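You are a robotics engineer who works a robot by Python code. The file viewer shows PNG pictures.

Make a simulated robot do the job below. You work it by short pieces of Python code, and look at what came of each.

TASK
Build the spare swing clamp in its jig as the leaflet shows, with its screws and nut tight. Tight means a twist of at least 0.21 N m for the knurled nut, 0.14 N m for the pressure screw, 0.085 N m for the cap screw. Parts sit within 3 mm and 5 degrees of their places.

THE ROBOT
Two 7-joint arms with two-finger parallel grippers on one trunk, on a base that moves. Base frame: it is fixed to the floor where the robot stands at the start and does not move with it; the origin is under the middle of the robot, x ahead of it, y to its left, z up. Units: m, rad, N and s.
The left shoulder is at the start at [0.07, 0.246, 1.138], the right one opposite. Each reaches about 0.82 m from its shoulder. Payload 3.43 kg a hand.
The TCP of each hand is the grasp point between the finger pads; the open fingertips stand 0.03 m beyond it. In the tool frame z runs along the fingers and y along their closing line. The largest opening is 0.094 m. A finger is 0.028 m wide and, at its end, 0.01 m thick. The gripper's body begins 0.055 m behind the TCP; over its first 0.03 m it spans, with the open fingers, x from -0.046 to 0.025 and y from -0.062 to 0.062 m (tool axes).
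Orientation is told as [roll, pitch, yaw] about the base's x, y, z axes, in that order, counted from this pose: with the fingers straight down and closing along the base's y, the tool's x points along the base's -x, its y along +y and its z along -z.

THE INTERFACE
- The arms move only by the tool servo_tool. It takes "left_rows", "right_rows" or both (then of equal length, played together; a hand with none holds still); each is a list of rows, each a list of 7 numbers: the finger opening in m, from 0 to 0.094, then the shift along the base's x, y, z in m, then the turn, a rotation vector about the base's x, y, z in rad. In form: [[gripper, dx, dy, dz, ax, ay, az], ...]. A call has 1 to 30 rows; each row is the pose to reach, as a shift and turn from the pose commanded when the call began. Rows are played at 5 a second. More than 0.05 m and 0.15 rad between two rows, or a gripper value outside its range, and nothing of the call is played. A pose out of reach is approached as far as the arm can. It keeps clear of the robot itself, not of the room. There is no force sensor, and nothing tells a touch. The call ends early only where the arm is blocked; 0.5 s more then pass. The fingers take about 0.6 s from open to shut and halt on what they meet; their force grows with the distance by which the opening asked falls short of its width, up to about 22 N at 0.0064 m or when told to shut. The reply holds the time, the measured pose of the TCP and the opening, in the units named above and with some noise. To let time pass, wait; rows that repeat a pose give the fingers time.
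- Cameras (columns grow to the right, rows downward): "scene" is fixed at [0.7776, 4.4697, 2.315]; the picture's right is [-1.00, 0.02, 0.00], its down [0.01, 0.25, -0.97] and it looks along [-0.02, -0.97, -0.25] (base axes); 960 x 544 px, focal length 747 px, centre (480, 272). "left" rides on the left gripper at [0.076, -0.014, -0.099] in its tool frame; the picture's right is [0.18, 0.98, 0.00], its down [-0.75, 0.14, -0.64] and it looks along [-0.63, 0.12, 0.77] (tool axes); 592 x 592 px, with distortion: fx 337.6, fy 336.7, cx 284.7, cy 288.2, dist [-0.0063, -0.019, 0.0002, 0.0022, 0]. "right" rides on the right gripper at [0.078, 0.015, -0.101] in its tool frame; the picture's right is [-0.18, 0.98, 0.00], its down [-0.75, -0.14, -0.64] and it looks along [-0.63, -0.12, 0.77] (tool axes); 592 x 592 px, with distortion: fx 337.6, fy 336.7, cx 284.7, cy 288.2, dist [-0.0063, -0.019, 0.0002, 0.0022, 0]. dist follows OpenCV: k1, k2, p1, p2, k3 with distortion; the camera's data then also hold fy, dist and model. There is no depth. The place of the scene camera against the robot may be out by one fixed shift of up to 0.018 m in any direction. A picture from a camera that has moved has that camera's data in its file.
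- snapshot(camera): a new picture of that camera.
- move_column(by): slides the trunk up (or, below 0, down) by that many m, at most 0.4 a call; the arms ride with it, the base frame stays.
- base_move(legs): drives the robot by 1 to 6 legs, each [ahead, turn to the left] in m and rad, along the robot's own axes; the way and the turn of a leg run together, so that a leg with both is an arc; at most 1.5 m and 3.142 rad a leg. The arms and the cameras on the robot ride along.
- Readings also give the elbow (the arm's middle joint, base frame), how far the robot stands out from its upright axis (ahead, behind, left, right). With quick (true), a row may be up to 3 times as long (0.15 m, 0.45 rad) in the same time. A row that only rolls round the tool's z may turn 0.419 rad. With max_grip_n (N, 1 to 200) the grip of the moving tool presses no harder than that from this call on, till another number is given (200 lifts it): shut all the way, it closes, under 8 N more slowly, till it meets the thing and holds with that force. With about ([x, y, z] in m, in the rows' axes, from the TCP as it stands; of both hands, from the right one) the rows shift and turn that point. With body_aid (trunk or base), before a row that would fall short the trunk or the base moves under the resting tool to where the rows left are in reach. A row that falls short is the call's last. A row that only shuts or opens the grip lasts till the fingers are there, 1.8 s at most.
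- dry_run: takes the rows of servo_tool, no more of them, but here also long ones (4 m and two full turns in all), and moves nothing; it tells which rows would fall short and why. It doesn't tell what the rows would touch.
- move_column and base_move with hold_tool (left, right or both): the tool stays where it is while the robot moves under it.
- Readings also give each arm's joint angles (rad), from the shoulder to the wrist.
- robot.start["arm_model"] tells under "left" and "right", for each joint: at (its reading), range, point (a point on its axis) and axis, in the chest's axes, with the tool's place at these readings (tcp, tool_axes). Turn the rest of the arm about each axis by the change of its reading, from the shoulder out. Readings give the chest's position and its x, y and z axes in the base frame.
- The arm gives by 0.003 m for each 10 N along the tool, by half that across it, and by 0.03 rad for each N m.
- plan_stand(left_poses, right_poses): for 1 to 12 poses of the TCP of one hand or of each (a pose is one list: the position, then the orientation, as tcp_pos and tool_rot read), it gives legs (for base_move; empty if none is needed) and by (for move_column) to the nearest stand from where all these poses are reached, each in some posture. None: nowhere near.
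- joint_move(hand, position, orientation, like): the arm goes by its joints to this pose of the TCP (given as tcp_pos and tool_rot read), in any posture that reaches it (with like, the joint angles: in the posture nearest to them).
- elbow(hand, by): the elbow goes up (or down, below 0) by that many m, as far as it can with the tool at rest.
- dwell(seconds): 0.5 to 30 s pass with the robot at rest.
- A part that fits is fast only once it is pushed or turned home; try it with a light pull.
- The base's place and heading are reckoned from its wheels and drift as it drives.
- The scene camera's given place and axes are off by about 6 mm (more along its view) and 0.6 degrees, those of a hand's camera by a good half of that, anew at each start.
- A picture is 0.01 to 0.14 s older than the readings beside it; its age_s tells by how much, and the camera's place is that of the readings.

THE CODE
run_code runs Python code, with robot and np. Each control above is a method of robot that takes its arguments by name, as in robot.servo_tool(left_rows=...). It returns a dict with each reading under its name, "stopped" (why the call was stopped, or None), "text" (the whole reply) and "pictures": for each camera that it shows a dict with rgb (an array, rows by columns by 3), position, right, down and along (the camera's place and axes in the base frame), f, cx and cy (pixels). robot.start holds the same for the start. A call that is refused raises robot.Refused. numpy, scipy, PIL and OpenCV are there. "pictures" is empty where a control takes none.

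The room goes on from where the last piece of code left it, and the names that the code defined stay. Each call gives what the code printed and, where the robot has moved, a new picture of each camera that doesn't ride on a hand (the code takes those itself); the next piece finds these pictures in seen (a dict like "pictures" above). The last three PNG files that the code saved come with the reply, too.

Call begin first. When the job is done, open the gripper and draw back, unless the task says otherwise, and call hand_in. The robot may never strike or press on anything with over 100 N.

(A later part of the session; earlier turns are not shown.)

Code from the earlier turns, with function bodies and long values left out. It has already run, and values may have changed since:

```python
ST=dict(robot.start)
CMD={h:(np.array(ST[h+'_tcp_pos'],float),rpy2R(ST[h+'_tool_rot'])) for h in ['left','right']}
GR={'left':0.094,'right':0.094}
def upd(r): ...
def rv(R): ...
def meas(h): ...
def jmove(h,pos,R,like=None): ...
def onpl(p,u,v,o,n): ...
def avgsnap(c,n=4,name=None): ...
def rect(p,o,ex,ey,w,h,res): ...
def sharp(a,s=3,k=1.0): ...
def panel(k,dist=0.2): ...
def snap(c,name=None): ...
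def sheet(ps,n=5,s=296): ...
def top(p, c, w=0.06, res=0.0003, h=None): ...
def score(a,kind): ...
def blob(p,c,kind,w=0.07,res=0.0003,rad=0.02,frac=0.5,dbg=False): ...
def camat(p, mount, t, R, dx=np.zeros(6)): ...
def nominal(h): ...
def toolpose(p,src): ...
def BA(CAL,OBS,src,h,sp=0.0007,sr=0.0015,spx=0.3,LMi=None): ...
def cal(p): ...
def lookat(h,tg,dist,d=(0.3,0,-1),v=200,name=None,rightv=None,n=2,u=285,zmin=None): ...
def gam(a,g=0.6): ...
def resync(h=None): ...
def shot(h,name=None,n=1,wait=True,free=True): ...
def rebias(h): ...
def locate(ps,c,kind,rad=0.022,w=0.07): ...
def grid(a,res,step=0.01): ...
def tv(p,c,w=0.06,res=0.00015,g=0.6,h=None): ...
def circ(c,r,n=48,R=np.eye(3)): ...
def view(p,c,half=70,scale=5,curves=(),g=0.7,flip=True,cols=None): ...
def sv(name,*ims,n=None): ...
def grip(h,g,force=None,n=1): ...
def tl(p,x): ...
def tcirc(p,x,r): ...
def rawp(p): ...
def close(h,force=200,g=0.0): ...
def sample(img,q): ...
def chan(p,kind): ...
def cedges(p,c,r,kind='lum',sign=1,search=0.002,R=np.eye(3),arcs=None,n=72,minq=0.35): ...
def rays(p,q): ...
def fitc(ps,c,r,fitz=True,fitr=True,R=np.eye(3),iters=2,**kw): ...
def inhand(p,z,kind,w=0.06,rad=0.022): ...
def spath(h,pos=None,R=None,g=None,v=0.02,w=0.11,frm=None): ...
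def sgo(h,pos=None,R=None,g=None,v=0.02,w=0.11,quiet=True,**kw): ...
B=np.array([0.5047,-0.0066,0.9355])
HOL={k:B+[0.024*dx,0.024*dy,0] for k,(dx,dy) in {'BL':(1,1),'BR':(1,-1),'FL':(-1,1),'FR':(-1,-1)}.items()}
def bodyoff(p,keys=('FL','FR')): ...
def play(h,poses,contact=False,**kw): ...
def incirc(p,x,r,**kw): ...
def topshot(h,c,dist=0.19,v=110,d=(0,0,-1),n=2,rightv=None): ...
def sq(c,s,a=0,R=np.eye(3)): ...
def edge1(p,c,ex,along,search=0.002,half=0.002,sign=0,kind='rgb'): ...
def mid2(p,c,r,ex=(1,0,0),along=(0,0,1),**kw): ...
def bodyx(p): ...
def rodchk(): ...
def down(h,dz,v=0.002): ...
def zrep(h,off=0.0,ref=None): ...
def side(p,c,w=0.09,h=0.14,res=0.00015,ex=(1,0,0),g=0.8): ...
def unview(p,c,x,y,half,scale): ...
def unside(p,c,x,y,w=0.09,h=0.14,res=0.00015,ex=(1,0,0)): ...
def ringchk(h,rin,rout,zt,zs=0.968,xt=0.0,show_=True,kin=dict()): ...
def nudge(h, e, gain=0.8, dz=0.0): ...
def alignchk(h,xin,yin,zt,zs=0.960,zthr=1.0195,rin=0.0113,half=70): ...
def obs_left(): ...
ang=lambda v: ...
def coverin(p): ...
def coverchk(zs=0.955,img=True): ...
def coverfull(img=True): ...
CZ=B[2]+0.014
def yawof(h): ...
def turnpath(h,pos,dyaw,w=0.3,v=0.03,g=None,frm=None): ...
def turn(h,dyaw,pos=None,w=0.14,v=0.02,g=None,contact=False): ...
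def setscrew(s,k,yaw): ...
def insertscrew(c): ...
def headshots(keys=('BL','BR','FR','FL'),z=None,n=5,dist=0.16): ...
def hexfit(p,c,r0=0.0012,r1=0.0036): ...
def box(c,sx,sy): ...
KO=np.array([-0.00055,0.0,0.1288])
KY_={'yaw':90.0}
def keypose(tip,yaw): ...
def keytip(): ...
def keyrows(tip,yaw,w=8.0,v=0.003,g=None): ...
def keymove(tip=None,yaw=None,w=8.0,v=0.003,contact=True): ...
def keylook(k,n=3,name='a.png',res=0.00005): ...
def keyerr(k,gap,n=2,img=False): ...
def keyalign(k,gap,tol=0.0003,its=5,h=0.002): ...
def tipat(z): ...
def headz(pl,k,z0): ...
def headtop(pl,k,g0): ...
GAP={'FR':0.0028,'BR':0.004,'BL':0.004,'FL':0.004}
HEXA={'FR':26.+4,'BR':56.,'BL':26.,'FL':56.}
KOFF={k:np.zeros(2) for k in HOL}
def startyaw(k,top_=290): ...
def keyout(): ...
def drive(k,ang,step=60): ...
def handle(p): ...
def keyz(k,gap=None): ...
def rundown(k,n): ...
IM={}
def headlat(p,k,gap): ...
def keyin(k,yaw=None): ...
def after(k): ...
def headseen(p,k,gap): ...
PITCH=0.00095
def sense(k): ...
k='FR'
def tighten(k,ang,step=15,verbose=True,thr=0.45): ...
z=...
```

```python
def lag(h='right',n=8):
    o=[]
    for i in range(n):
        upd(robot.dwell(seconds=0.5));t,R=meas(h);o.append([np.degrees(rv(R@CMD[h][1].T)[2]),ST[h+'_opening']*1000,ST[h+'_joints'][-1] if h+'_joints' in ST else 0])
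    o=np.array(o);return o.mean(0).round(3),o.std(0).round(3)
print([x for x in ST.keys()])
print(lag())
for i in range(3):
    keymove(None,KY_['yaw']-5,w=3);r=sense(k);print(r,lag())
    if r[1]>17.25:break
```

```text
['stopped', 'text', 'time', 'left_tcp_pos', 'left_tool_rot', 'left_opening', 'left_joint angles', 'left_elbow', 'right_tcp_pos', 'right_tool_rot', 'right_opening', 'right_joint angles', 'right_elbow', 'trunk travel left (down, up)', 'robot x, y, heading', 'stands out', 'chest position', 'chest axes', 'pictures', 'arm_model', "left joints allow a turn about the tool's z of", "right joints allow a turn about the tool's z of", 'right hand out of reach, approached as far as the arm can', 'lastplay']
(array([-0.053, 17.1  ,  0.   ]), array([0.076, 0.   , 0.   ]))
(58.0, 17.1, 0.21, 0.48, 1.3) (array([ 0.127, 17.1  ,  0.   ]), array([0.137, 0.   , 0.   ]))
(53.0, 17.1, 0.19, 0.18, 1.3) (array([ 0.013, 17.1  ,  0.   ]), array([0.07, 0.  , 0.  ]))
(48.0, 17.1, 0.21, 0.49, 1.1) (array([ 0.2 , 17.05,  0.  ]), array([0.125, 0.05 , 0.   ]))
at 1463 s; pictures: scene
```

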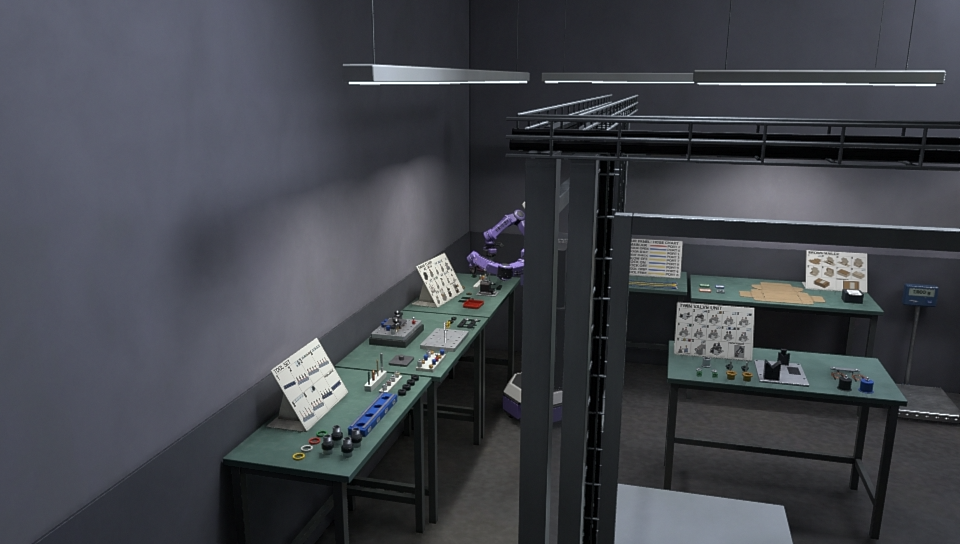

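```python
def tighten(k,ang,step=15,verbose=True,thr=0.45,op=17.15):
    done=0;hs=[sense(k)[2]]
    while done<ang-1e-6:
        d=min(step,ang-done);GAP[k]=max(0,GAP[k]-PITCH*d/360)
        keymove(tipat(GAP[k]-0.0008),KY_['yaw']-d);done+=d;HEXA[k]=(KY_['yaw']+4)%60
        r=sense(k)
        if verbose:print(r,end=' ')
        if r[1]>op or r[2]<np.median(hs[-3:])-thr or r[3]>0.7: print('\nload after',done);return True
        hs.append(r[2])
    print();return False
tighten(k,int((KY_['yaw']+88)//10*10),10);after(k);print(lag())
sv('b.png',IM[k])
```

```text
(38.0, 17.1, 0.17, 0.45, 2.1) (28.0, 17.1, 0.17, 0.14, 2.0) (18.0, 17.3, -0.0, 0.31, 1.8) 
load after 30
FR head [1.05, 0.44, 0.18, 0.15] gap est 0
(array([ 0.098, 17.162,  0.   ]), array([0.057, 0.099, 0.   ]))
at 1472 s; pictures: scene, b.png
```

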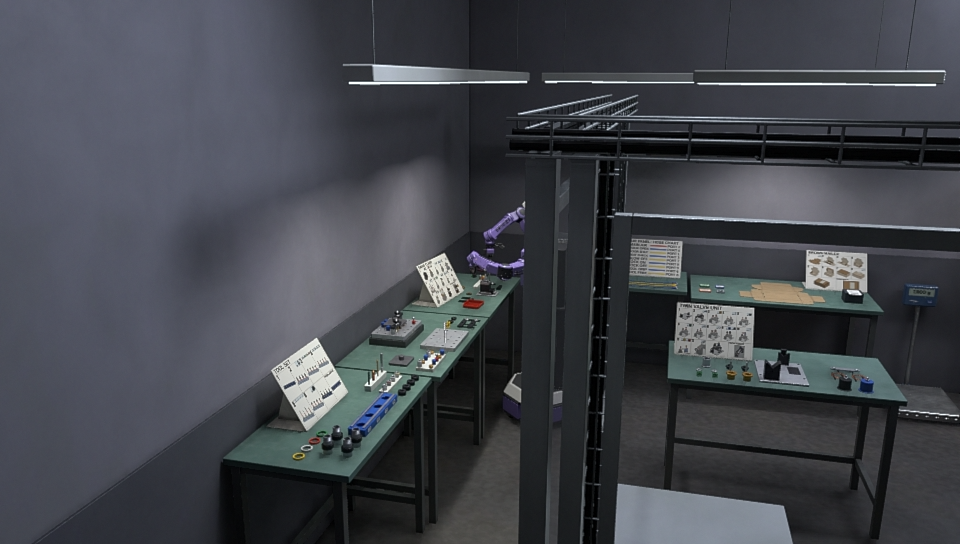

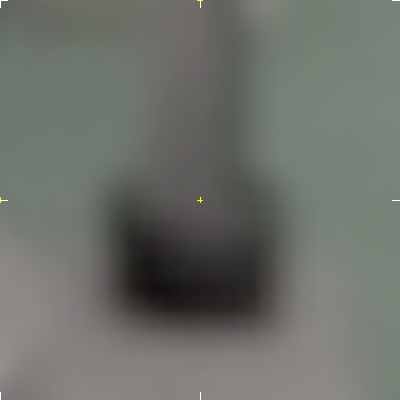

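```python
def lagl(h='right',n=6):
    o=[]
    for i in range(n):
        t,R=meas(h);o.append([np.degrees(rv(R@CMD[h][1].T)[2]),ST[h+'_opening']*1000]);upd(robot.dwell(seconds=0.5))
    return np.array(o).T.round(2).tolist()
print(sense(k))
for i in range(4):
    keymove(None,KY_['yaw']-4,w=2);l=lagl();r=sense(k);print(r,round(np.mean(l[0]),2),l)
    if max(l[1])>17.6:break
```

```text
(18.0, 16.9, 0.16, -0.02, 1.8)
(14.0, 17.1, 0.15, 0.11, 1.8) 0.34 [[0.8, 0.45, 0.34, 0.17, 0.17, 0.11], [17.4, 17.4, 17.4, 17.4, 17.4, 17.1]]
(10.0, 17.3, 0.1, 0.23, 1.4) 0.49 [[0.79, 0.5, 0.5, 0.38, 0.38, 0.38], [17.3, 17.3, 17.3, 17.3, 17.3, 17.3]]
(6.0, 17.3, 0.08, -0.06, 1.4) 0.07 [[0.49, 0.03, 0.03, 0.03, -0.08, -0.08], [17.3, 17.3, 17.3, 17.3, 17.3, 17.3]]
(2.0, 17.3, 0.03, 0.28, 1.8) 0.36 [[0.71, 0.48, 0.25, 0.25, 0.25, 0.25], [17.3, 17.3, 17.3, 17.3, 17.3, 17.3]]
at 1490 s; pictures: scene
```

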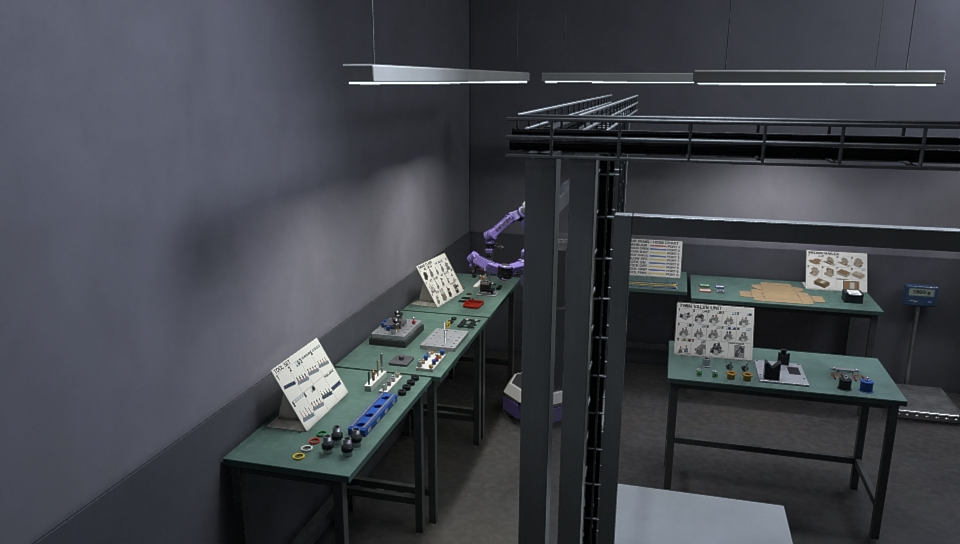

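```python
y0=KY_['yaw']
for dy in (3,6,4,2,0,-2,-4):
    keymove(None,y0+dy,w=2);l=lagl(n=5);r=sense(k);print(dy,r,round(np.mean(l[0]),2),l)
```

```text
3 (5.0, 17.2, 0.38, -0.45, 1.3) -0.52 [[-0.75, -0.46, -0.46, -0.46, -0.46], [17.2, 17.2, 17.2, 17.2, 17.2]]
6 (8.0, 17.2, 0.46, -0.44, 1.2) -0.48 [[-0.59, -0.54, -0.42, -0.42, -0.42], [17.2, 17.2, 17.2, 17.2, 17.2]]
4 (6.0, 17.2, 0.44, 0.02, 2.0) 0.03 [[0.15, -0.08, 0.03, 0.03, 0.03], [17.2, 17.2, 17.2, 17.2, 17.2]]
2 (4.0, 17.2, 0.43, 0.12, 1.6) 0.13 [[0.31, 0.08, 0.08, 0.08, 0.08], [17.2, 17.2, 17.2, 17.2, 17.2]]
0 (2.0, 17.3, 0.1, 0.27, 1.6) 0.39 [[0.71, 0.48, 0.25, 0.25, 0.25], [17.3, 17.3, 17.3, 17.3, 17.3]]
-2 (0.0, 17.1, 0.02, -0.07, 2.1) 0.1 [[0.42, 0.19, 0.07, -0.1, -0.1], [17.1, 17.1, 17.1, 17.1, 17.1]]
-4 (-2.0, 17.1, 0.0, 0.2, 2.0) 0.3 [[0.64, 0.24, 0.24, 0.18, 0.18], [17.1, 17.1, 17.1, 17.1, 17.1]]
at 1517 s; pictures: scene
```

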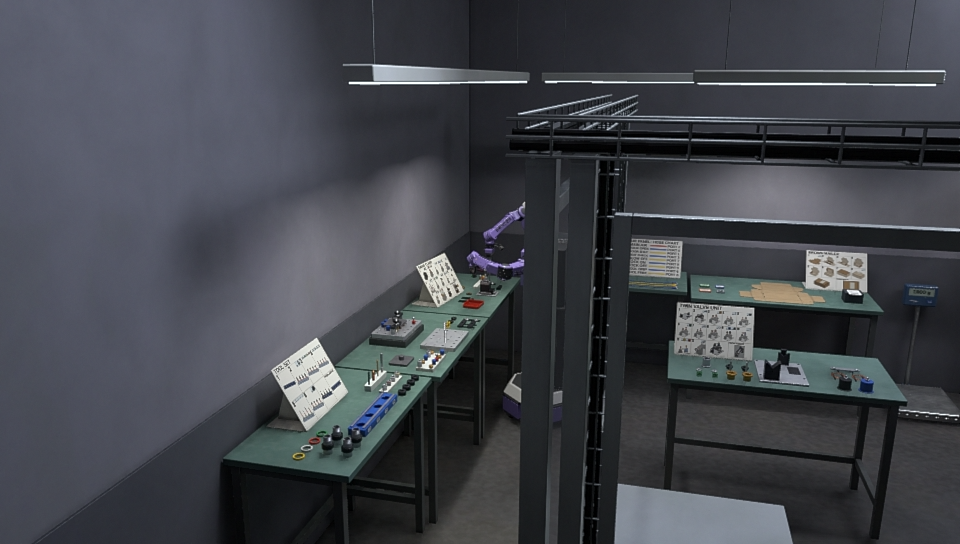

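```python
for i in range(8):
    keymove(None,KY_['yaw']-10,w=3);l=lagl(n=2);r=sense(k);print(r,l)
    if max(l[1])>17.8:break
HEXA[k]=(KY_['yaw']+4)%60;after(k)
```

```text
(-12.0, 19.9, -1.97, 0.44, 1.6) [[0.73, 0.67], [20.0, 19.7]]
FR head [1.05, 0.44, 0.18, 0.15, 0.24] gap est 0
at 1520 s; pictures: scene
```

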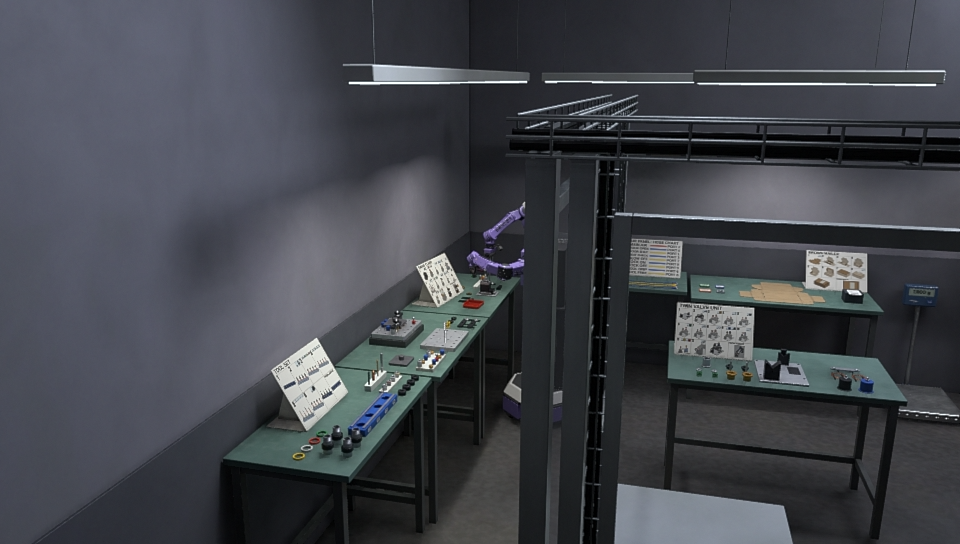

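```python
def unload(k):
    for i in range(12):
        if ST['right_opening']<0.01735: break
        keymove(None,KY_['yaw']+1.5,w=1.5);upd(robot.dwell(seconds=0.5))
    keymove(None,KY_['yaw']+1.5,w=1.5);print('unloaded',sense(k));HEXA[k]=(KY_['yaw']+1)%60
    keymove(keytip()+[0,0,0.003],KY_['yaw']+1,v=0.001);keymove(tipat(0.018),v=0.003);print('out',sense(k))
unload(k);after(k)
pr,pl,ims=keylook(k,n=3)
```

```text
unloaded (-4.5, 17.0, 0.16, -0.44, 1.6)
out (-3.5, 16.9, 0.36, -0.0, 20.6)
FR head [1.05, 0.44, 0.18, 0.15, 0.24, 0.59] gap est 0
tip-hole meas [ 0.4  0.2 20.5] cmd [ 0.8  0.1 18. ] yaw -3.5 open 0.0169
at 1529 s; pictures: scene, a.png
```

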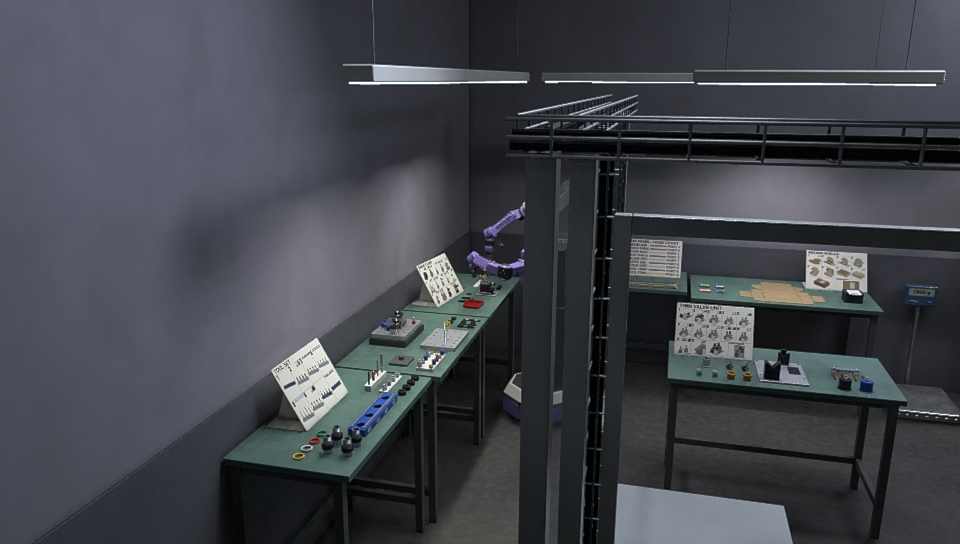

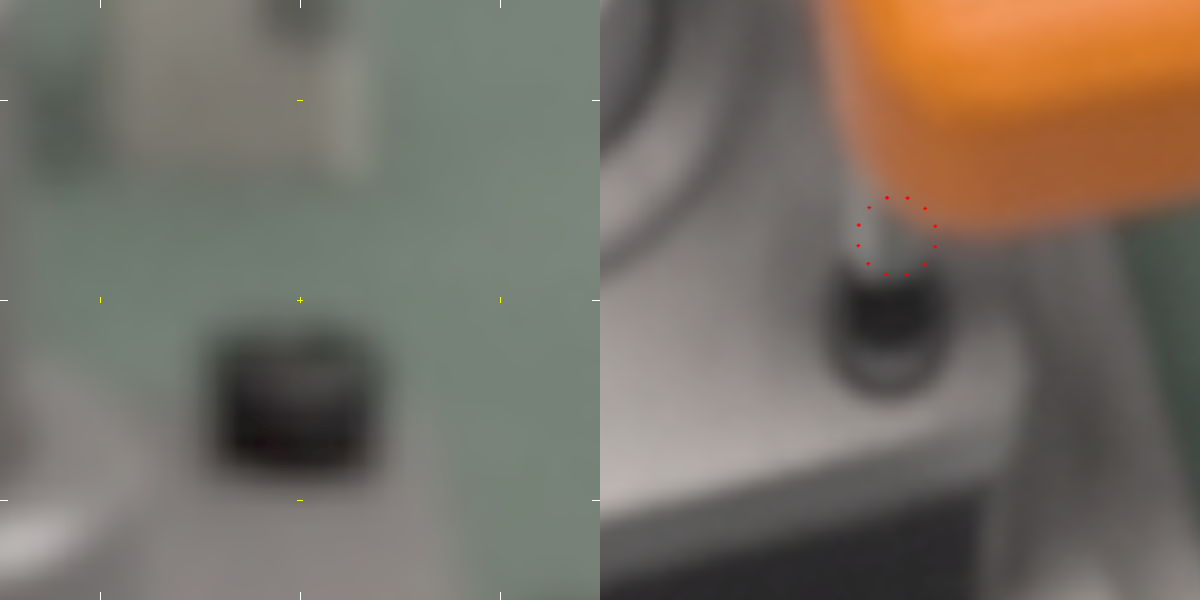

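```python
def enter(k):
    yaw=startyaw(k);g=GAP[k]
    t=np.r_[HOL[k][:2]+KOFF[k],CZ+0.018]
    if np.linalg.norm(t[:2]-keytip()[:2])>0.005:
        assert abs(t[0]-keytip()[0])<0.005 or abs(t[1]-keytip()[1])<0.005
        keymove(np.r_[keytip()[:2],CZ+0.022],v=0.004);keymove(np.r_[t[:2],CZ+0.022],v=0.008)
    keymove(t,yaw,contact=False);keymove(tipat(g+0.007),v=0.003,contact=False)
    e,ims=keyalign(k,g,tol=0.0005,its=4);KOFF[k]=0.5*KOFF[k]+0.5*(keytip()[:2]-HOL[k][:2]-e)
    keymove(tipat(g+0.0005),v=0.0012);z,p=keyz(k)
    if z>g+0.0027:
        print('searching');c=keytip()
        for r_ in (0.0008,0.0015):
            play('right',[(GR['right'],*keypose(c+[r_*np.cos(a),r_*np.sin(a),0.001],KY_['yaw']+6*np.sin(2*a))) for a in np.linspace(0,2*np.pi,13)]+[(GR['right'],*keypose(c,KY_['yaw']))],contact=True)
            z,p=keyz(k)
            if z<=g+0.0027:break
    if z>g+0.0042: print('NOT IN');sv('a.png',ims[-1],keylook(k,name=None)[2][0]);return False
    keymove(np.r_[HOL[k][:2]+KOFF[k],CZ+g-0.0008],v=0.001);keyz(k);return True
def bite(k,step=15):
    if not enter(k):return None
    r=tighten(k,int((KY_['yaw']+90)//step*step),step,thr=1.0,op=17.9);after(k)
    if r: print(lagl(n=3));unload(k)
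    else: keyout()
    return r
keymove(np.r_[keytip()[:2],CZ+0.022],v=0.004);keymove(np.r_[HOL['BR'][:2],CZ+0.022],v=0.008)
GAP['BL']=0.0016
r=bite('BL',20);print(r);sv('b.png',IM['BL'])
```

```text
key err [-0.46 -0.02] q 0.067 head-model [ 0.18 -0.74] cmd [0.65 0.38] tip above head 4.3
  yaw 278.0 tip z 4.2 cmd 2.1 dxy [-0.1 -1.6] open 0.0169 dyaw 0.23 handle 0.13
  yaw 278.0 tip z 3.3 cmd 0.8 dxy [-0.4 -1.4] open 0.0169 dyaw 0.25 handle 0.13
(258.0, 16.9, 0.11, 0.13, 2.6) (238.0, 16.9, -0.14, 0.01, 2.6) (218.0, 16.9, -0.24, 0.14, 2.3) (198.0, 16.9, -0.3, 0.0, 3.0) (178.0, 16.9, 0.1, 0.1, 2.0) (158.0, 16.9, 0.23, 0.12, 2.1) (138.0, 16.9, 0.45, 0.1, 2.1) (118.0, 16.9, 0.43, 0.24, 2.3) (98.0, 16.9, 0.44, 0.19, 2.7) (78.0, 16.9, 0.46, 0.2, 2.1) (58.0, 16.9, 0.47, 0.09, 2.4) (38.0, 16.9, 0.52, 0.18, 1.9) (18.0, 16.9, 0.51, -0.07, 1.4) (-2.0, 16.9, 0.39, 0.23, 1.6) (-22.0, 16.9, 0.34, -0.03, 0.7) (-42.0, 16.9, 0.3, 0.14, 2.2) (-62.0, 16.9, 0.1, 0.13, 1.2) (-82.0, 23.8, -1.48, 0.65, 1.9) 
load after 360
BL head [np.float64(4.02), np.float64(3.12), np.float64(2.19), 1.57] gap est 0.65
[[0.65, 0.54, 0.14], [23.8, 23.8, 24.0]]
unloaded (-67.0, 17.3, -0.06, -0.23, 2.4)
out (-66.0, 17.3, 0.05, -0.11, 19.9)
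True
at 1593 s; pictures: scene, b.png
```

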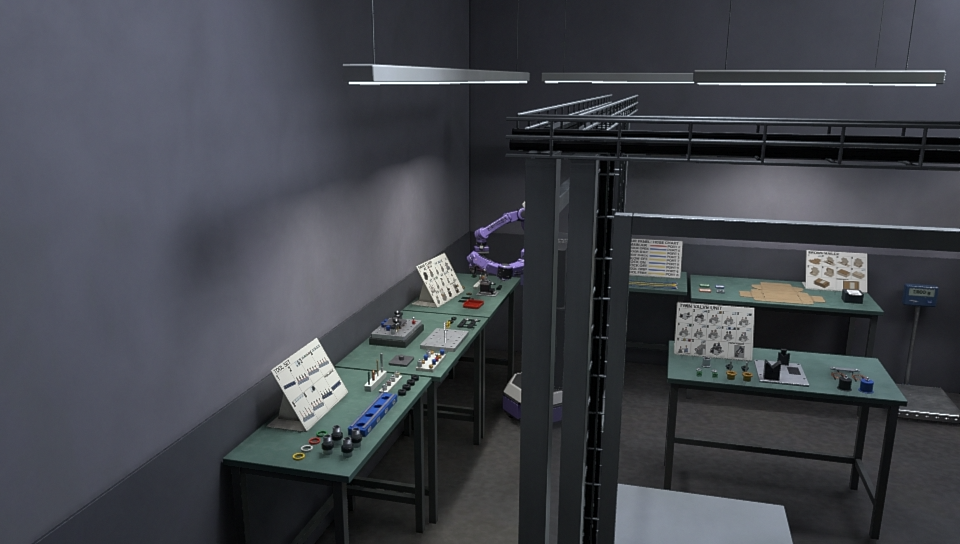

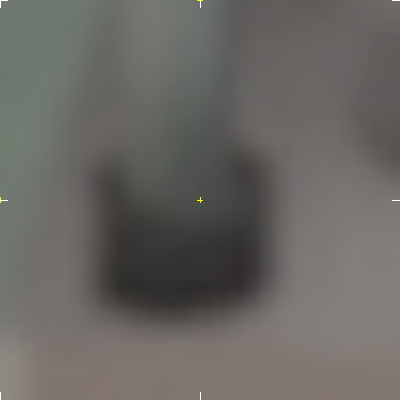

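```python
pl=shot('left',n=8,free=False)
ims=[]
for kk in ('BL','FL','BR','FR'):
    print(kk,round(headtop(pl,kk,GAP[kk])*1000,2),np.round(np.array(mid2(pl,np.r_[HOL[kk][:2],CZ+GAP[kk]+0.0025],0.0044,half=0.0008,search=0.0015,kind='lum',sign=1))*1000,2))
    ims.append(side(pl,np.r_[HOL[kk][:2],CZ+0.003],h=0.022,w=0.022,res=0.00005,ex=(-1,0,0),g=0.6))
sv('a.png',*ims);sv('b.png',side(pl,np.r_[B[0],B[1]+0.03,CZ],h=0.1,w=0.12,res=0.00012,ex=(-1,0,0),g=0.6))
pr,pl,ims=keylook('BL',name='c.png')
```

```text
BL 1.66 [0.89 8.57]
FL 2.5 [1.09 8.54]
BR 0.98 [-0.52  6.61]
FR 0.51 [-0.02  8.24]
tip-hole meas [ 0.6 -0.6 19.9] cmd [ 0.9  0.4 18. ] yaw -66.0 open 0.0173
at 1594 s; pictures: scene, a.png, b.png, c.png
```

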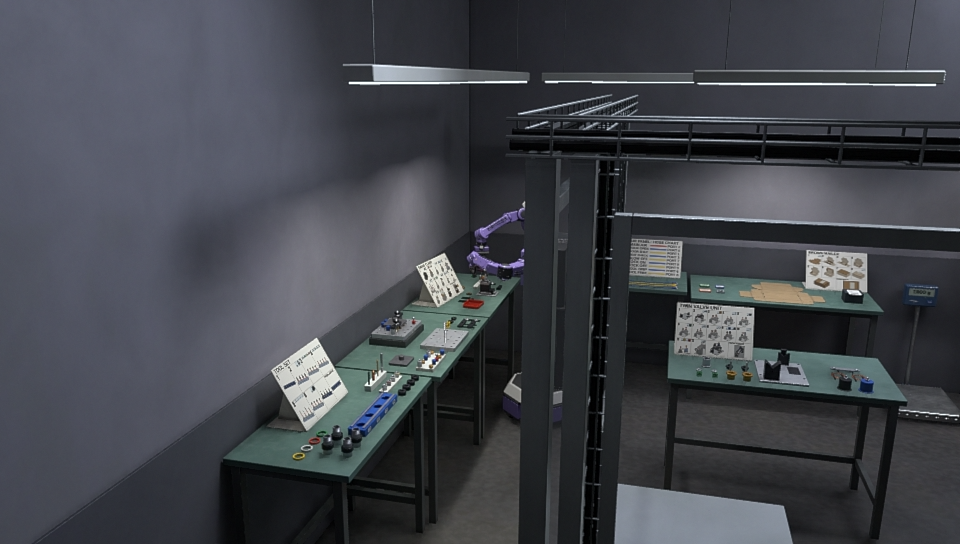

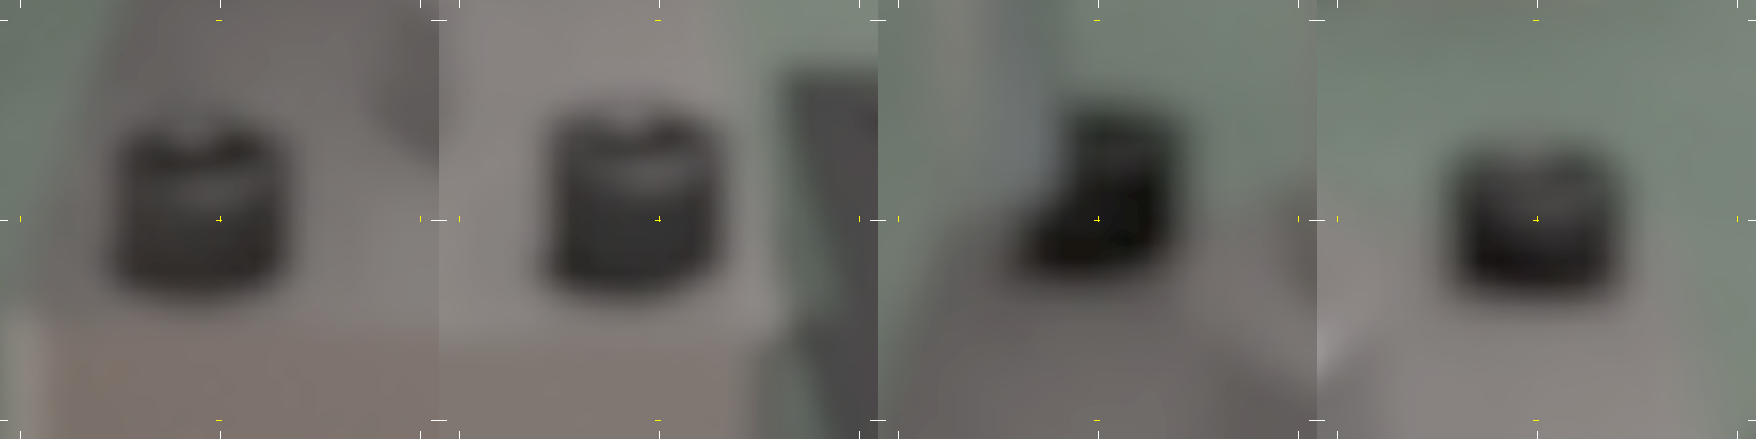

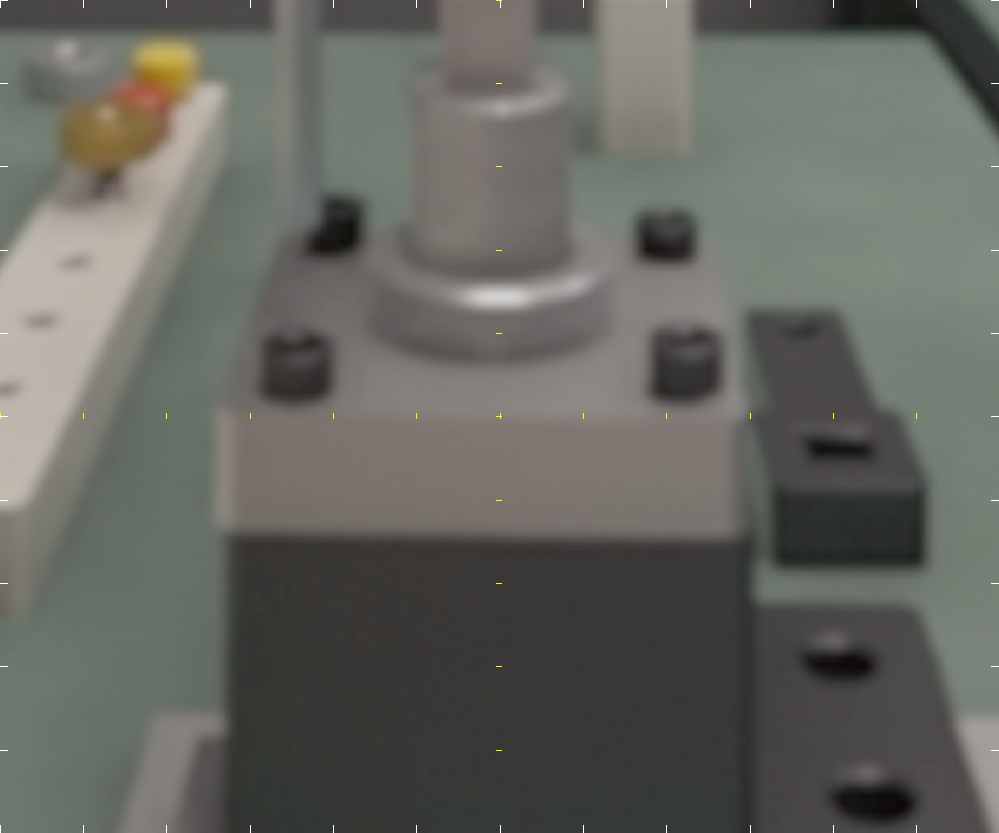

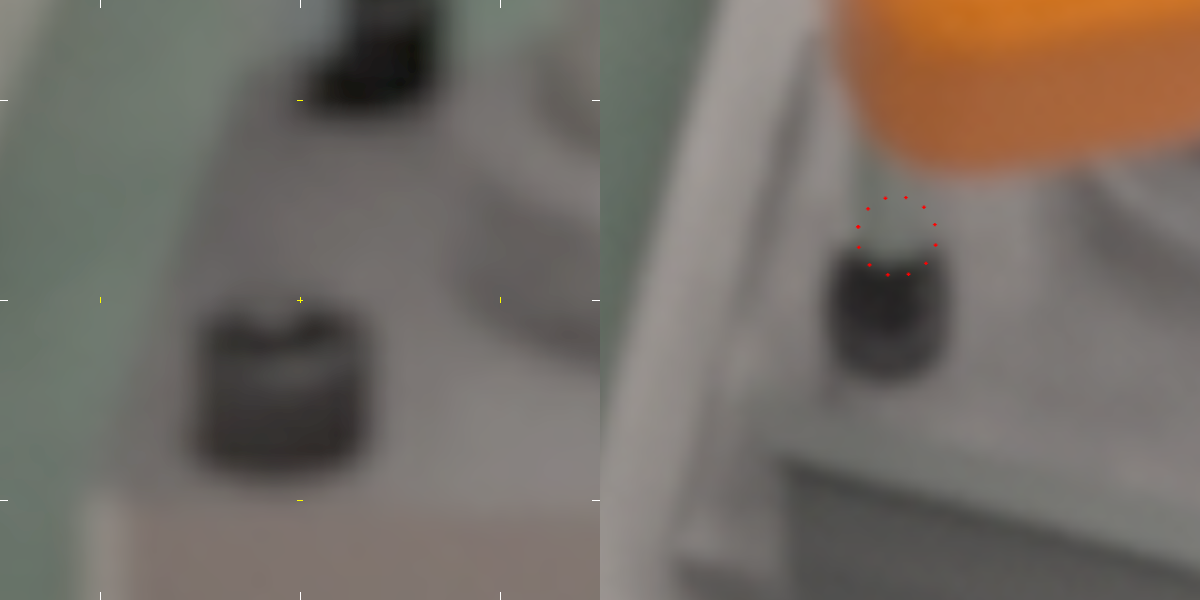

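```python
keymove(np.r_[keytip()[:2],CZ+0.024],v=0.004)
keymove(np.r_[HOL['BL'][:2]+[0.02,0],CZ+0.024],v=0.005)
ims=[];ims2=[];KS={}
for y in (0,90,180,270):
    keymove(None,y,contact=False)
    pr=shot('right',n=4,free=False);pl=shot('left',n=6,wait=False,free=False);KS[y]=(pr,pl)
    t=tl(pr,KO);print(y,((t-keytip())*1000).round(1))
    ims.append(side(pl,t+[0,0,0.02],h=0.06,w=0.024,res=0.00007,ex=(-1,0,0),g=0.6))
    ims2.append(view(pr,t,18,12,[circ(t,0.0027,24)]))
sv('a.png',*ims);sv('b.png',*ims2)
```

```text
0 [ 0.5 -1.2  1.4]
90 [ 0.5 -0.8  2.4]
180 [ 0.9 -0.1  1.7]
270 [ 0.1 -0.1  1.6]
at 1610 s; pictures: scene, a.png, b.png
```

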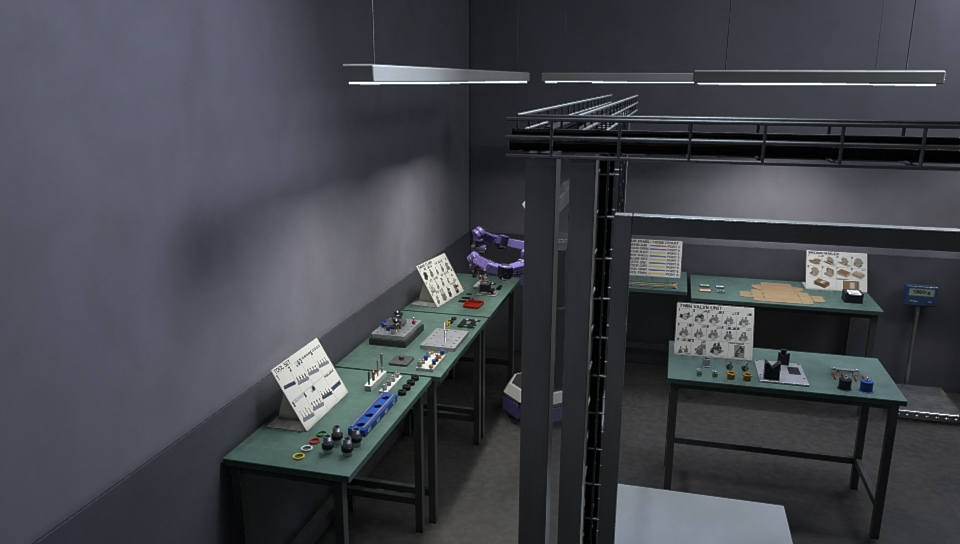

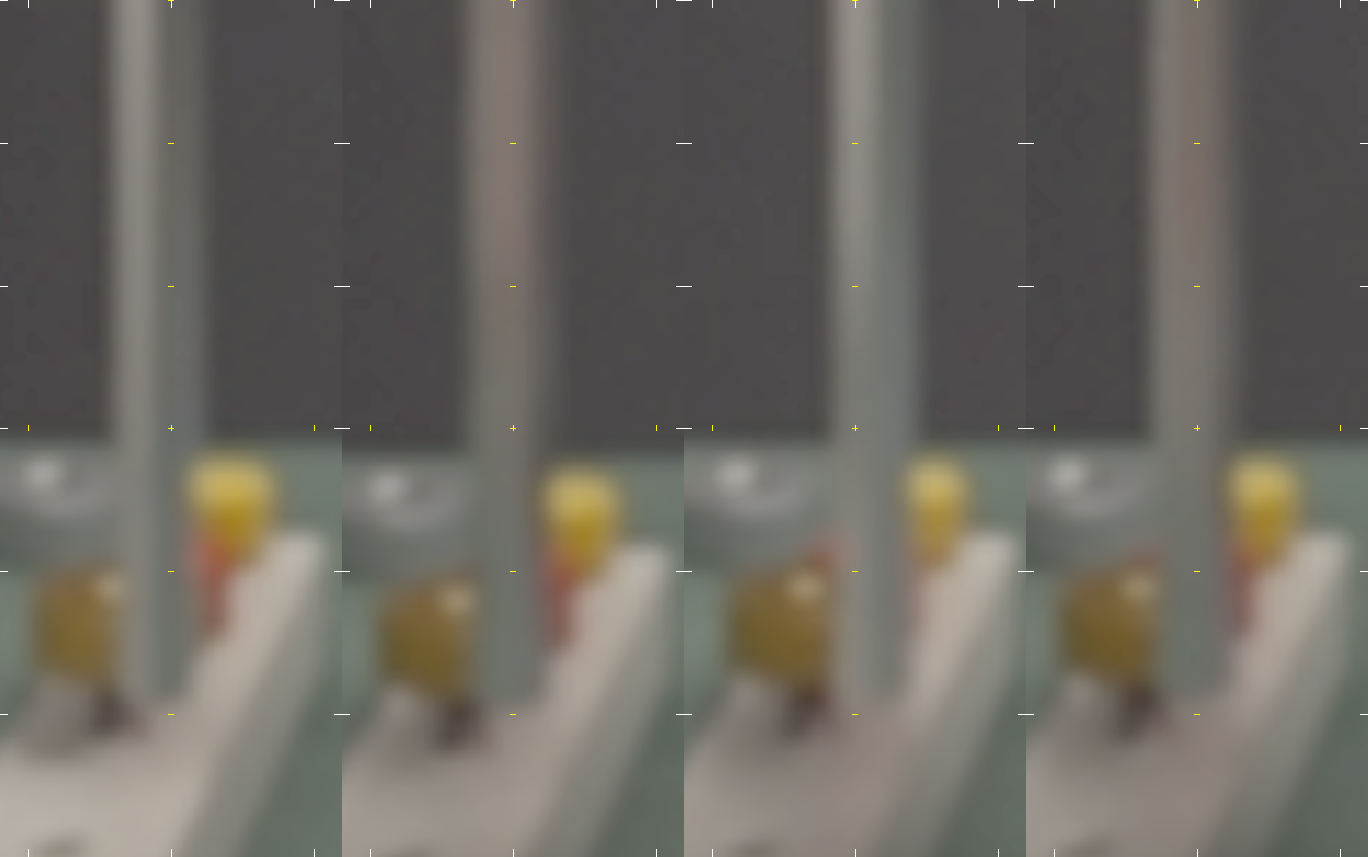

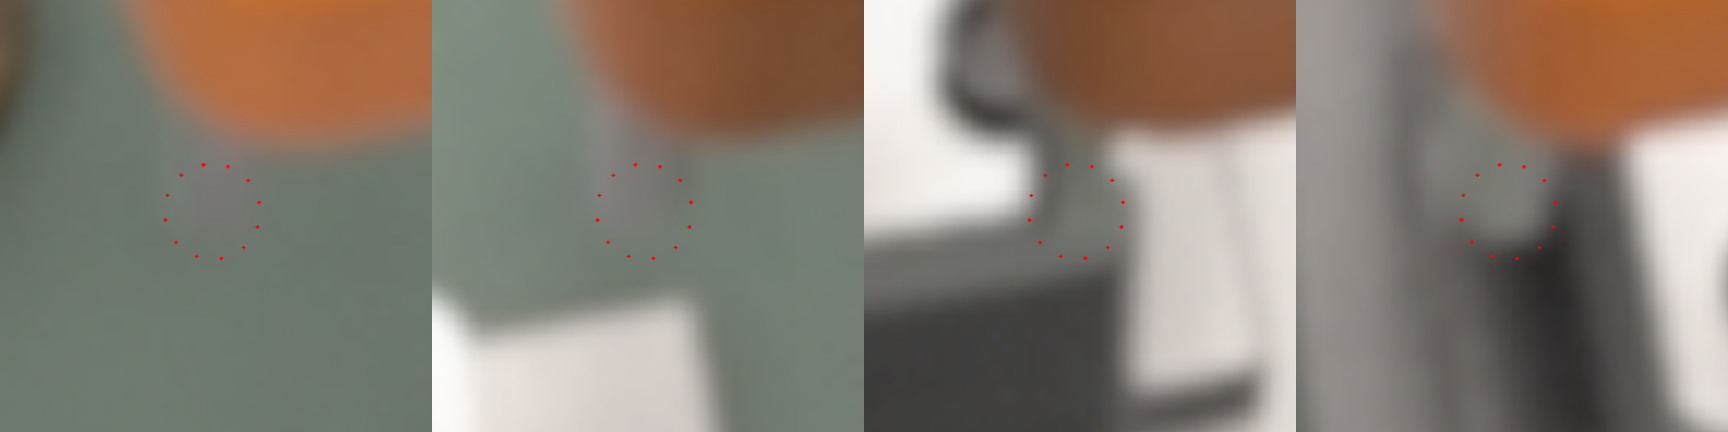

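```python
KO=np.array([-0.0017,0,0.128])
HOL0={k_:np.array(v) for k_,v in HOL.items()}
for k_,d in {'BL':(0.6,-0.6),'FL':(0.7,0.6),'FR':(-0.4,0.6),'BR':(-0.4,-0.6)}.items():
    HOL[k_]=np.array(HOL[k_],float);HOL[k_][:2]+=np.array(d)*1e-3
print(HOL)
keymove(np.r_[HOL['BL'][:2]+KOFF['BL'],CZ+0.024],v=0.005)
GAP['BR']=0.0016;KOFF['BR']=np.array([0.0007,0.0002])
r=bite('BR',10);print(r);sv('b.png',IM['BR'])
```

```text
{'BL': array([0.5293, 0.0168, 0.9355]), 'BR': array([ 0.5283, -0.0312,  0.9355]), 'FL': array([0.4814, 0.018 , 0.9355]), 'FR': array([ 0.4803, -0.03  ,  0.9355])}
  key err [ 0.42 -0.79] q 0.138 head-model [-0.35 -0.3 ] cmd [0.7 0.2] tip above head 3.6
  key err [-0.39  0.29] q 0.103 head-model [0.84 0.71] cmd [0.37 0.83] tip above head 3.4
  yaw 248 tip z 2.8 cmd 2.1 dxy [-0.4 -1.4] open 0.0173 dyaw 0.37 handle 0.15
  yaw 248 tip z 2.7 cmd 0.8 dxy [-0.9 -1.2] open 0.0173 dyaw 0.34 handle 0.18
(238, 17.3, 0.05, 0.02, 3.6) (228, 17.3, 0.05, 0.23, 3.1) (218, 17.3, -0.14, -0.05, 3.5) (208, 17.3, -0.42, -0.24, 2.6) (198, 17.3, -0.34, -0.18, 3.0) (188, 17.3, -0.28, -0.25, 2.9) (178, 17.3, 0.18, 0.15, 2.9) (168, 17.3, 0.18, 0.03, 2.5) (158, 17.3, 0.29, 0.32, 3.1) (148, 17.3, 0.44, -0.01, 3.3) (138, 17.3, 0.5, 0.32, 3.3) (128, 17.3, 0.47, 0.07, 2.9) (118, 17.3, 0.62, -0.01, 3.0) (108, 17.3, 0.37, 0.3, 2.2) (98, 17.3, 0.5, 0.12, 3.7) (88, 17.3, 0.38, -0.05, 3.0) (78, 17.3, 0.39, 0.08, 3.2) (68, 17.3, 0.41, 0.05, 3.2) (58, 17.3, 0.51, 0.04, 3.3) (48, 17.3, 0.59, 0.19, 3.6) (38, 17.3, 0.61, 0.12, 3.1) (28, 17.3, 0.58, 0.15, 2.8) (18, 17.3, 0.58, 0.01, 2.5) (8, 17.3, 0.51, 0.33, 2.4) (-2, 17.3, 0.49, 0.07, 2.2) (-12, 17.3, 0.47, -0.02, 2.8) (-22, 17.3, 0.42, -0.01, 2.4) (-32, 17.3, 0.38, 0.01, 2.6) (-42, 17.3, 0.31, 0.06, 2.8) (-52, 17.3, 0.31, 0.07, 2.3) (-62, 17.3,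 0.29, 0.06, 2.4) (-72, 17.3, 0.22, 0.09, 2.1) (-82, 17.3, 0.18, 0.27, 2.6) 
BR head [np.float64(3.83), 2.72, np.float64(2.22), 1.52] gap est 0.73
False
at 1672 s; pictures: scene, b.png
```

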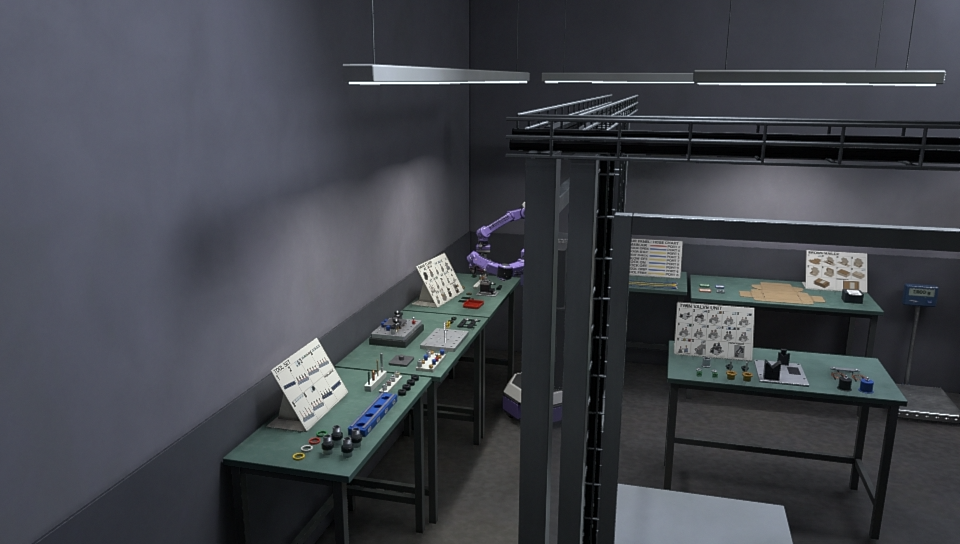

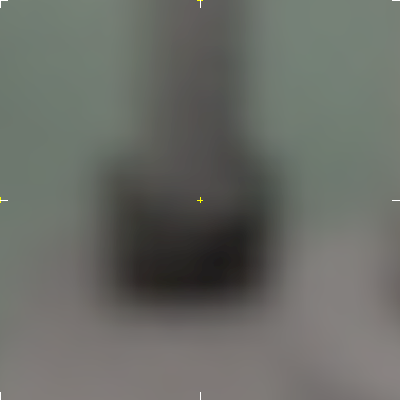

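```python
GAP['BR']=0.001
r=bite('BR',10);print(r);sv('b.png',IM['BR'])
```

```text
key err [ 0.32 -0.08] q 0.085 head-model [-0.29  0.44] cmd [0.73 0.37] tip above head 4.0
  yaw 282 tip z 3.2 cmd 1.5 dxy [ 0.2 -2. ] open 0.0173 dyaw 0.18 handle 0.22
  yaw 282 tip z 1.8 cmd 0.2 dxy [ 0.4 -0.8] open 0.0173 dyaw 0.24 handle 0.25
(272, 17.3, 0.22, -0.0, 2.1) (262, 17.3, 0.16, 0.03, 1.9) (252, 17.3, 0.14, -0.01, 1.7) (242, 17.3, 0.18, 0.01, 2.2) (232, 17.3, 0.09, 0.21, 2.5) (222, 17.3, -0.05, 0.21, 2.2) (212, 17.3, -0.29, -0.13, 2.0) (202, 17.3, -0.38, 0.04, 2.5) (192, 17.3, -0.33, 0.25, 2.3) (182, 17.3, 0.02, 0.07, 2.9) (172, 17.3, 0.1, 0.35, 1.8) (162, 17.3, 0.18, 0.06, 2.5) (152, 17.3, 0.51, 0.31, 2.3) (142, 17.3, 0.53, 0.09, 2.5) (132, 17.3, 0.45, 0.12, 2.6) (122, 17.3, 0.59, 0.11, 2.4) (112, 17.3, 0.42, 0.28, 2.8) (102, 17.3, 0.47, 0.03, 2.1) (92, 17.3, 0.38, 0.12, 2.7) (82, 17.3, 0.41, 0.0, 1.5) (72, 17.3, 0.41, 0.02, 2.4) (62, 17.3, 0.39, 0.02, 2.0) (52, 17.3, 0.5, 0.23, 1.3) (42, 17.3, 0.56, 0.33, 2.0) (32, 17.3, 0.52, 0.31, 1.6) (22, 17.3, 0.5, 0.5, 2.2) (12, 17.3, 0.44, 0.4, 1.9) (2, 17.3, 0.42, 0.13, 2.7) (-8, 17.3, 0.38, 0.51, 2.6) (-18, 17.3, 0.32, 0.6, 2.2) (-28, 17.3, 0.23, 0.75, 2.2) 
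load after 310
BR head [np.float64(3.83), 2.72, np.float64(2.22), 1.52, 0.85] gap est 0.18
[[0.68, 0.57, 0.57], [17.3, 17.3, 17.3]]
unloaded (-26.5, 17.3, 0.28, 0.41, 2.5)
out (-25.5, 17.3, 0.68, -0.01, 21.5)
True
at 1739 s; pictures: scene, b.png
```

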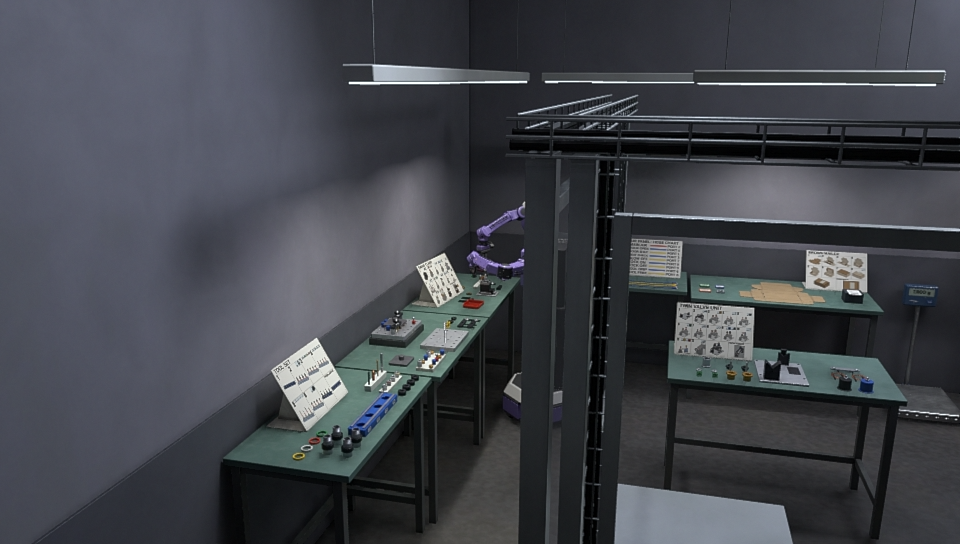

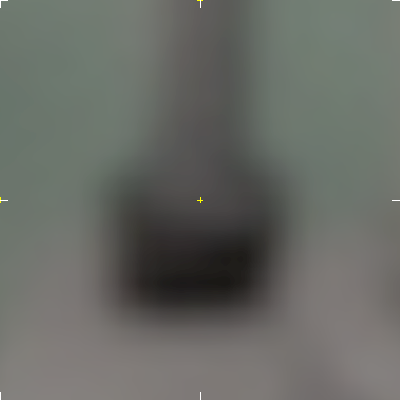

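```python
def tighten(k,ang,step=15,verbose=True,thr=0.45,op=17.15):
    done=0;hs=[sense(k)[2]]
    while done<ang-1e-6:
        d=min(step,ang-done);GAP[k]=max(0,GAP[k]-PITCH*d/360)
        keymove(tipat(GAP[k]-0.0008),KY_['yaw']-d);done+=d;HEXA[k]=(KY_['yaw']+4)%60
        r=sense(k)
        if verbose:print(r,end=' ')
        if r[1]>op or r[2]<np.median(hs[-3:])-thr or r[3]>1.5: print('\nload after',done);return True
        hs.append(r[2])
    print();return False
HEXA['BR']=(-28+4)%60;GAP['BR']=0.0003
r=bite('BR',7);print(r);sv('b.png',IM['BR'])
```

```text
key err [ 0.23 -0.29] q 0.079 head-model [ 0.35 -0.06] cmd [0.57 0.41] tip above head 5.0
  yaw 276 tip z 8.4 cmd 0.8 dxy [-0.6  0. ] open 0.0173 dyaw -0.11 handle 0.58
searching
  yaw 276 tip z 7.8 cmd 0.8 dxy [-1.  -0.4] open 0.0173 dyaw -0.14 handle 0.59
  yaw 276 tip z 9.0 cmd 0.8 dxy [-0.1 -0.8] open 0.0173 dyaw 0.11 handle 0.56
NOT IN
tip-hole meas [ 0.5 -0.3  8.9] cmd [0.6 0.4 0.8] yaw 276 open 0.0173
None
at 1759 s; pictures: scene, a.png, b.png
```

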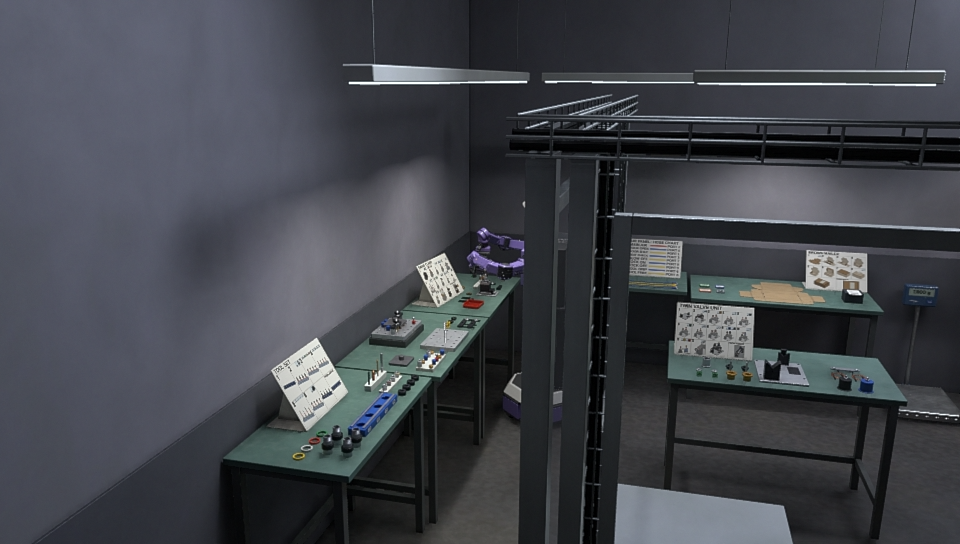

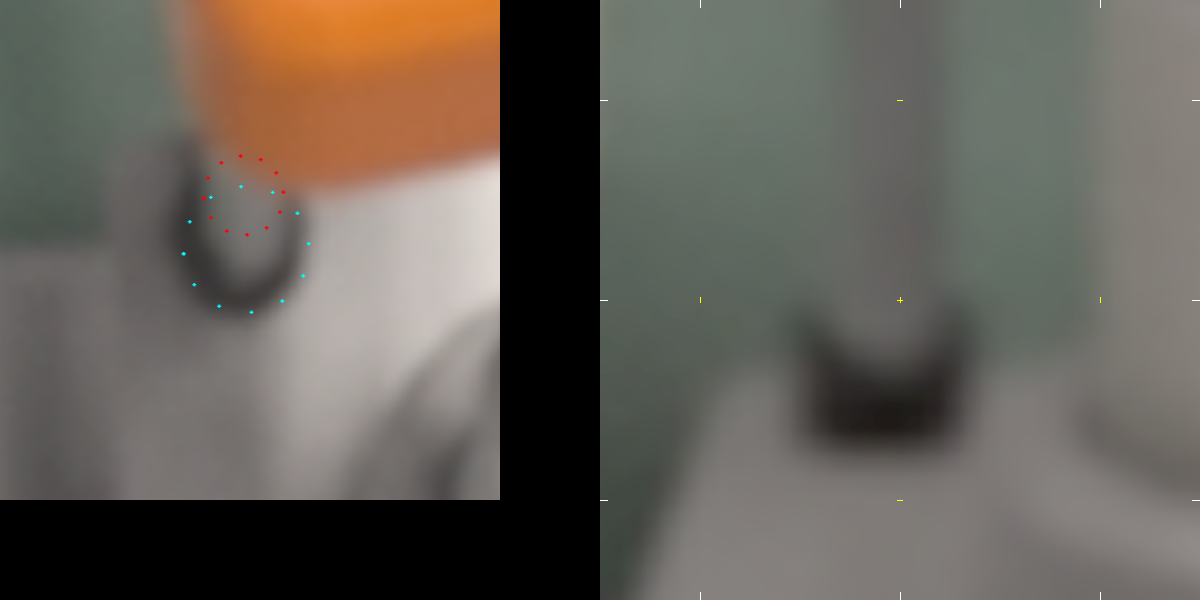

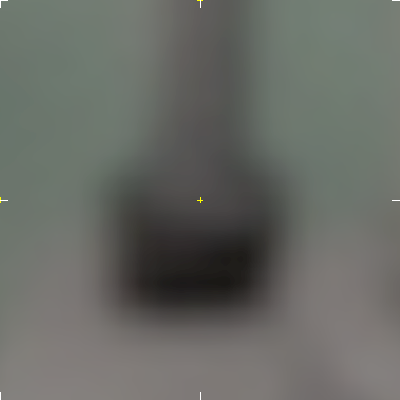

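```python
keymove(tipat(0.028),v=0.002)
pr=shot('right',n=4,free=False);pl=shot('left',n=6,wait=False,free=False)
t=tl(pr,KO);print(((t-keytip())*1000).round(1),ST['right_opening'])
sv('a.png',side(pl,np.r_[B[0],B[1]+0.03,CZ-0.02],h=0.16,w=0.16,res=0.00016,ex=(-1,0,0),g=0.6))
sv('b.png',side(pl,t+[0,0,0.04],h=0.14,w=0.07,res=0.00014,ex=(-1,0,0),g=0.6),view(pr,t,60,8,[circ(t,0.0027,24)]))
sv('c.png',gam(pr['rgb'],0.7),gam(pl['rgb'],0.7))
```

```text
[-0.6  1.   3.5] 0.0173
at 1763 s; pictures: scene, a.png, b.png, c.png
```

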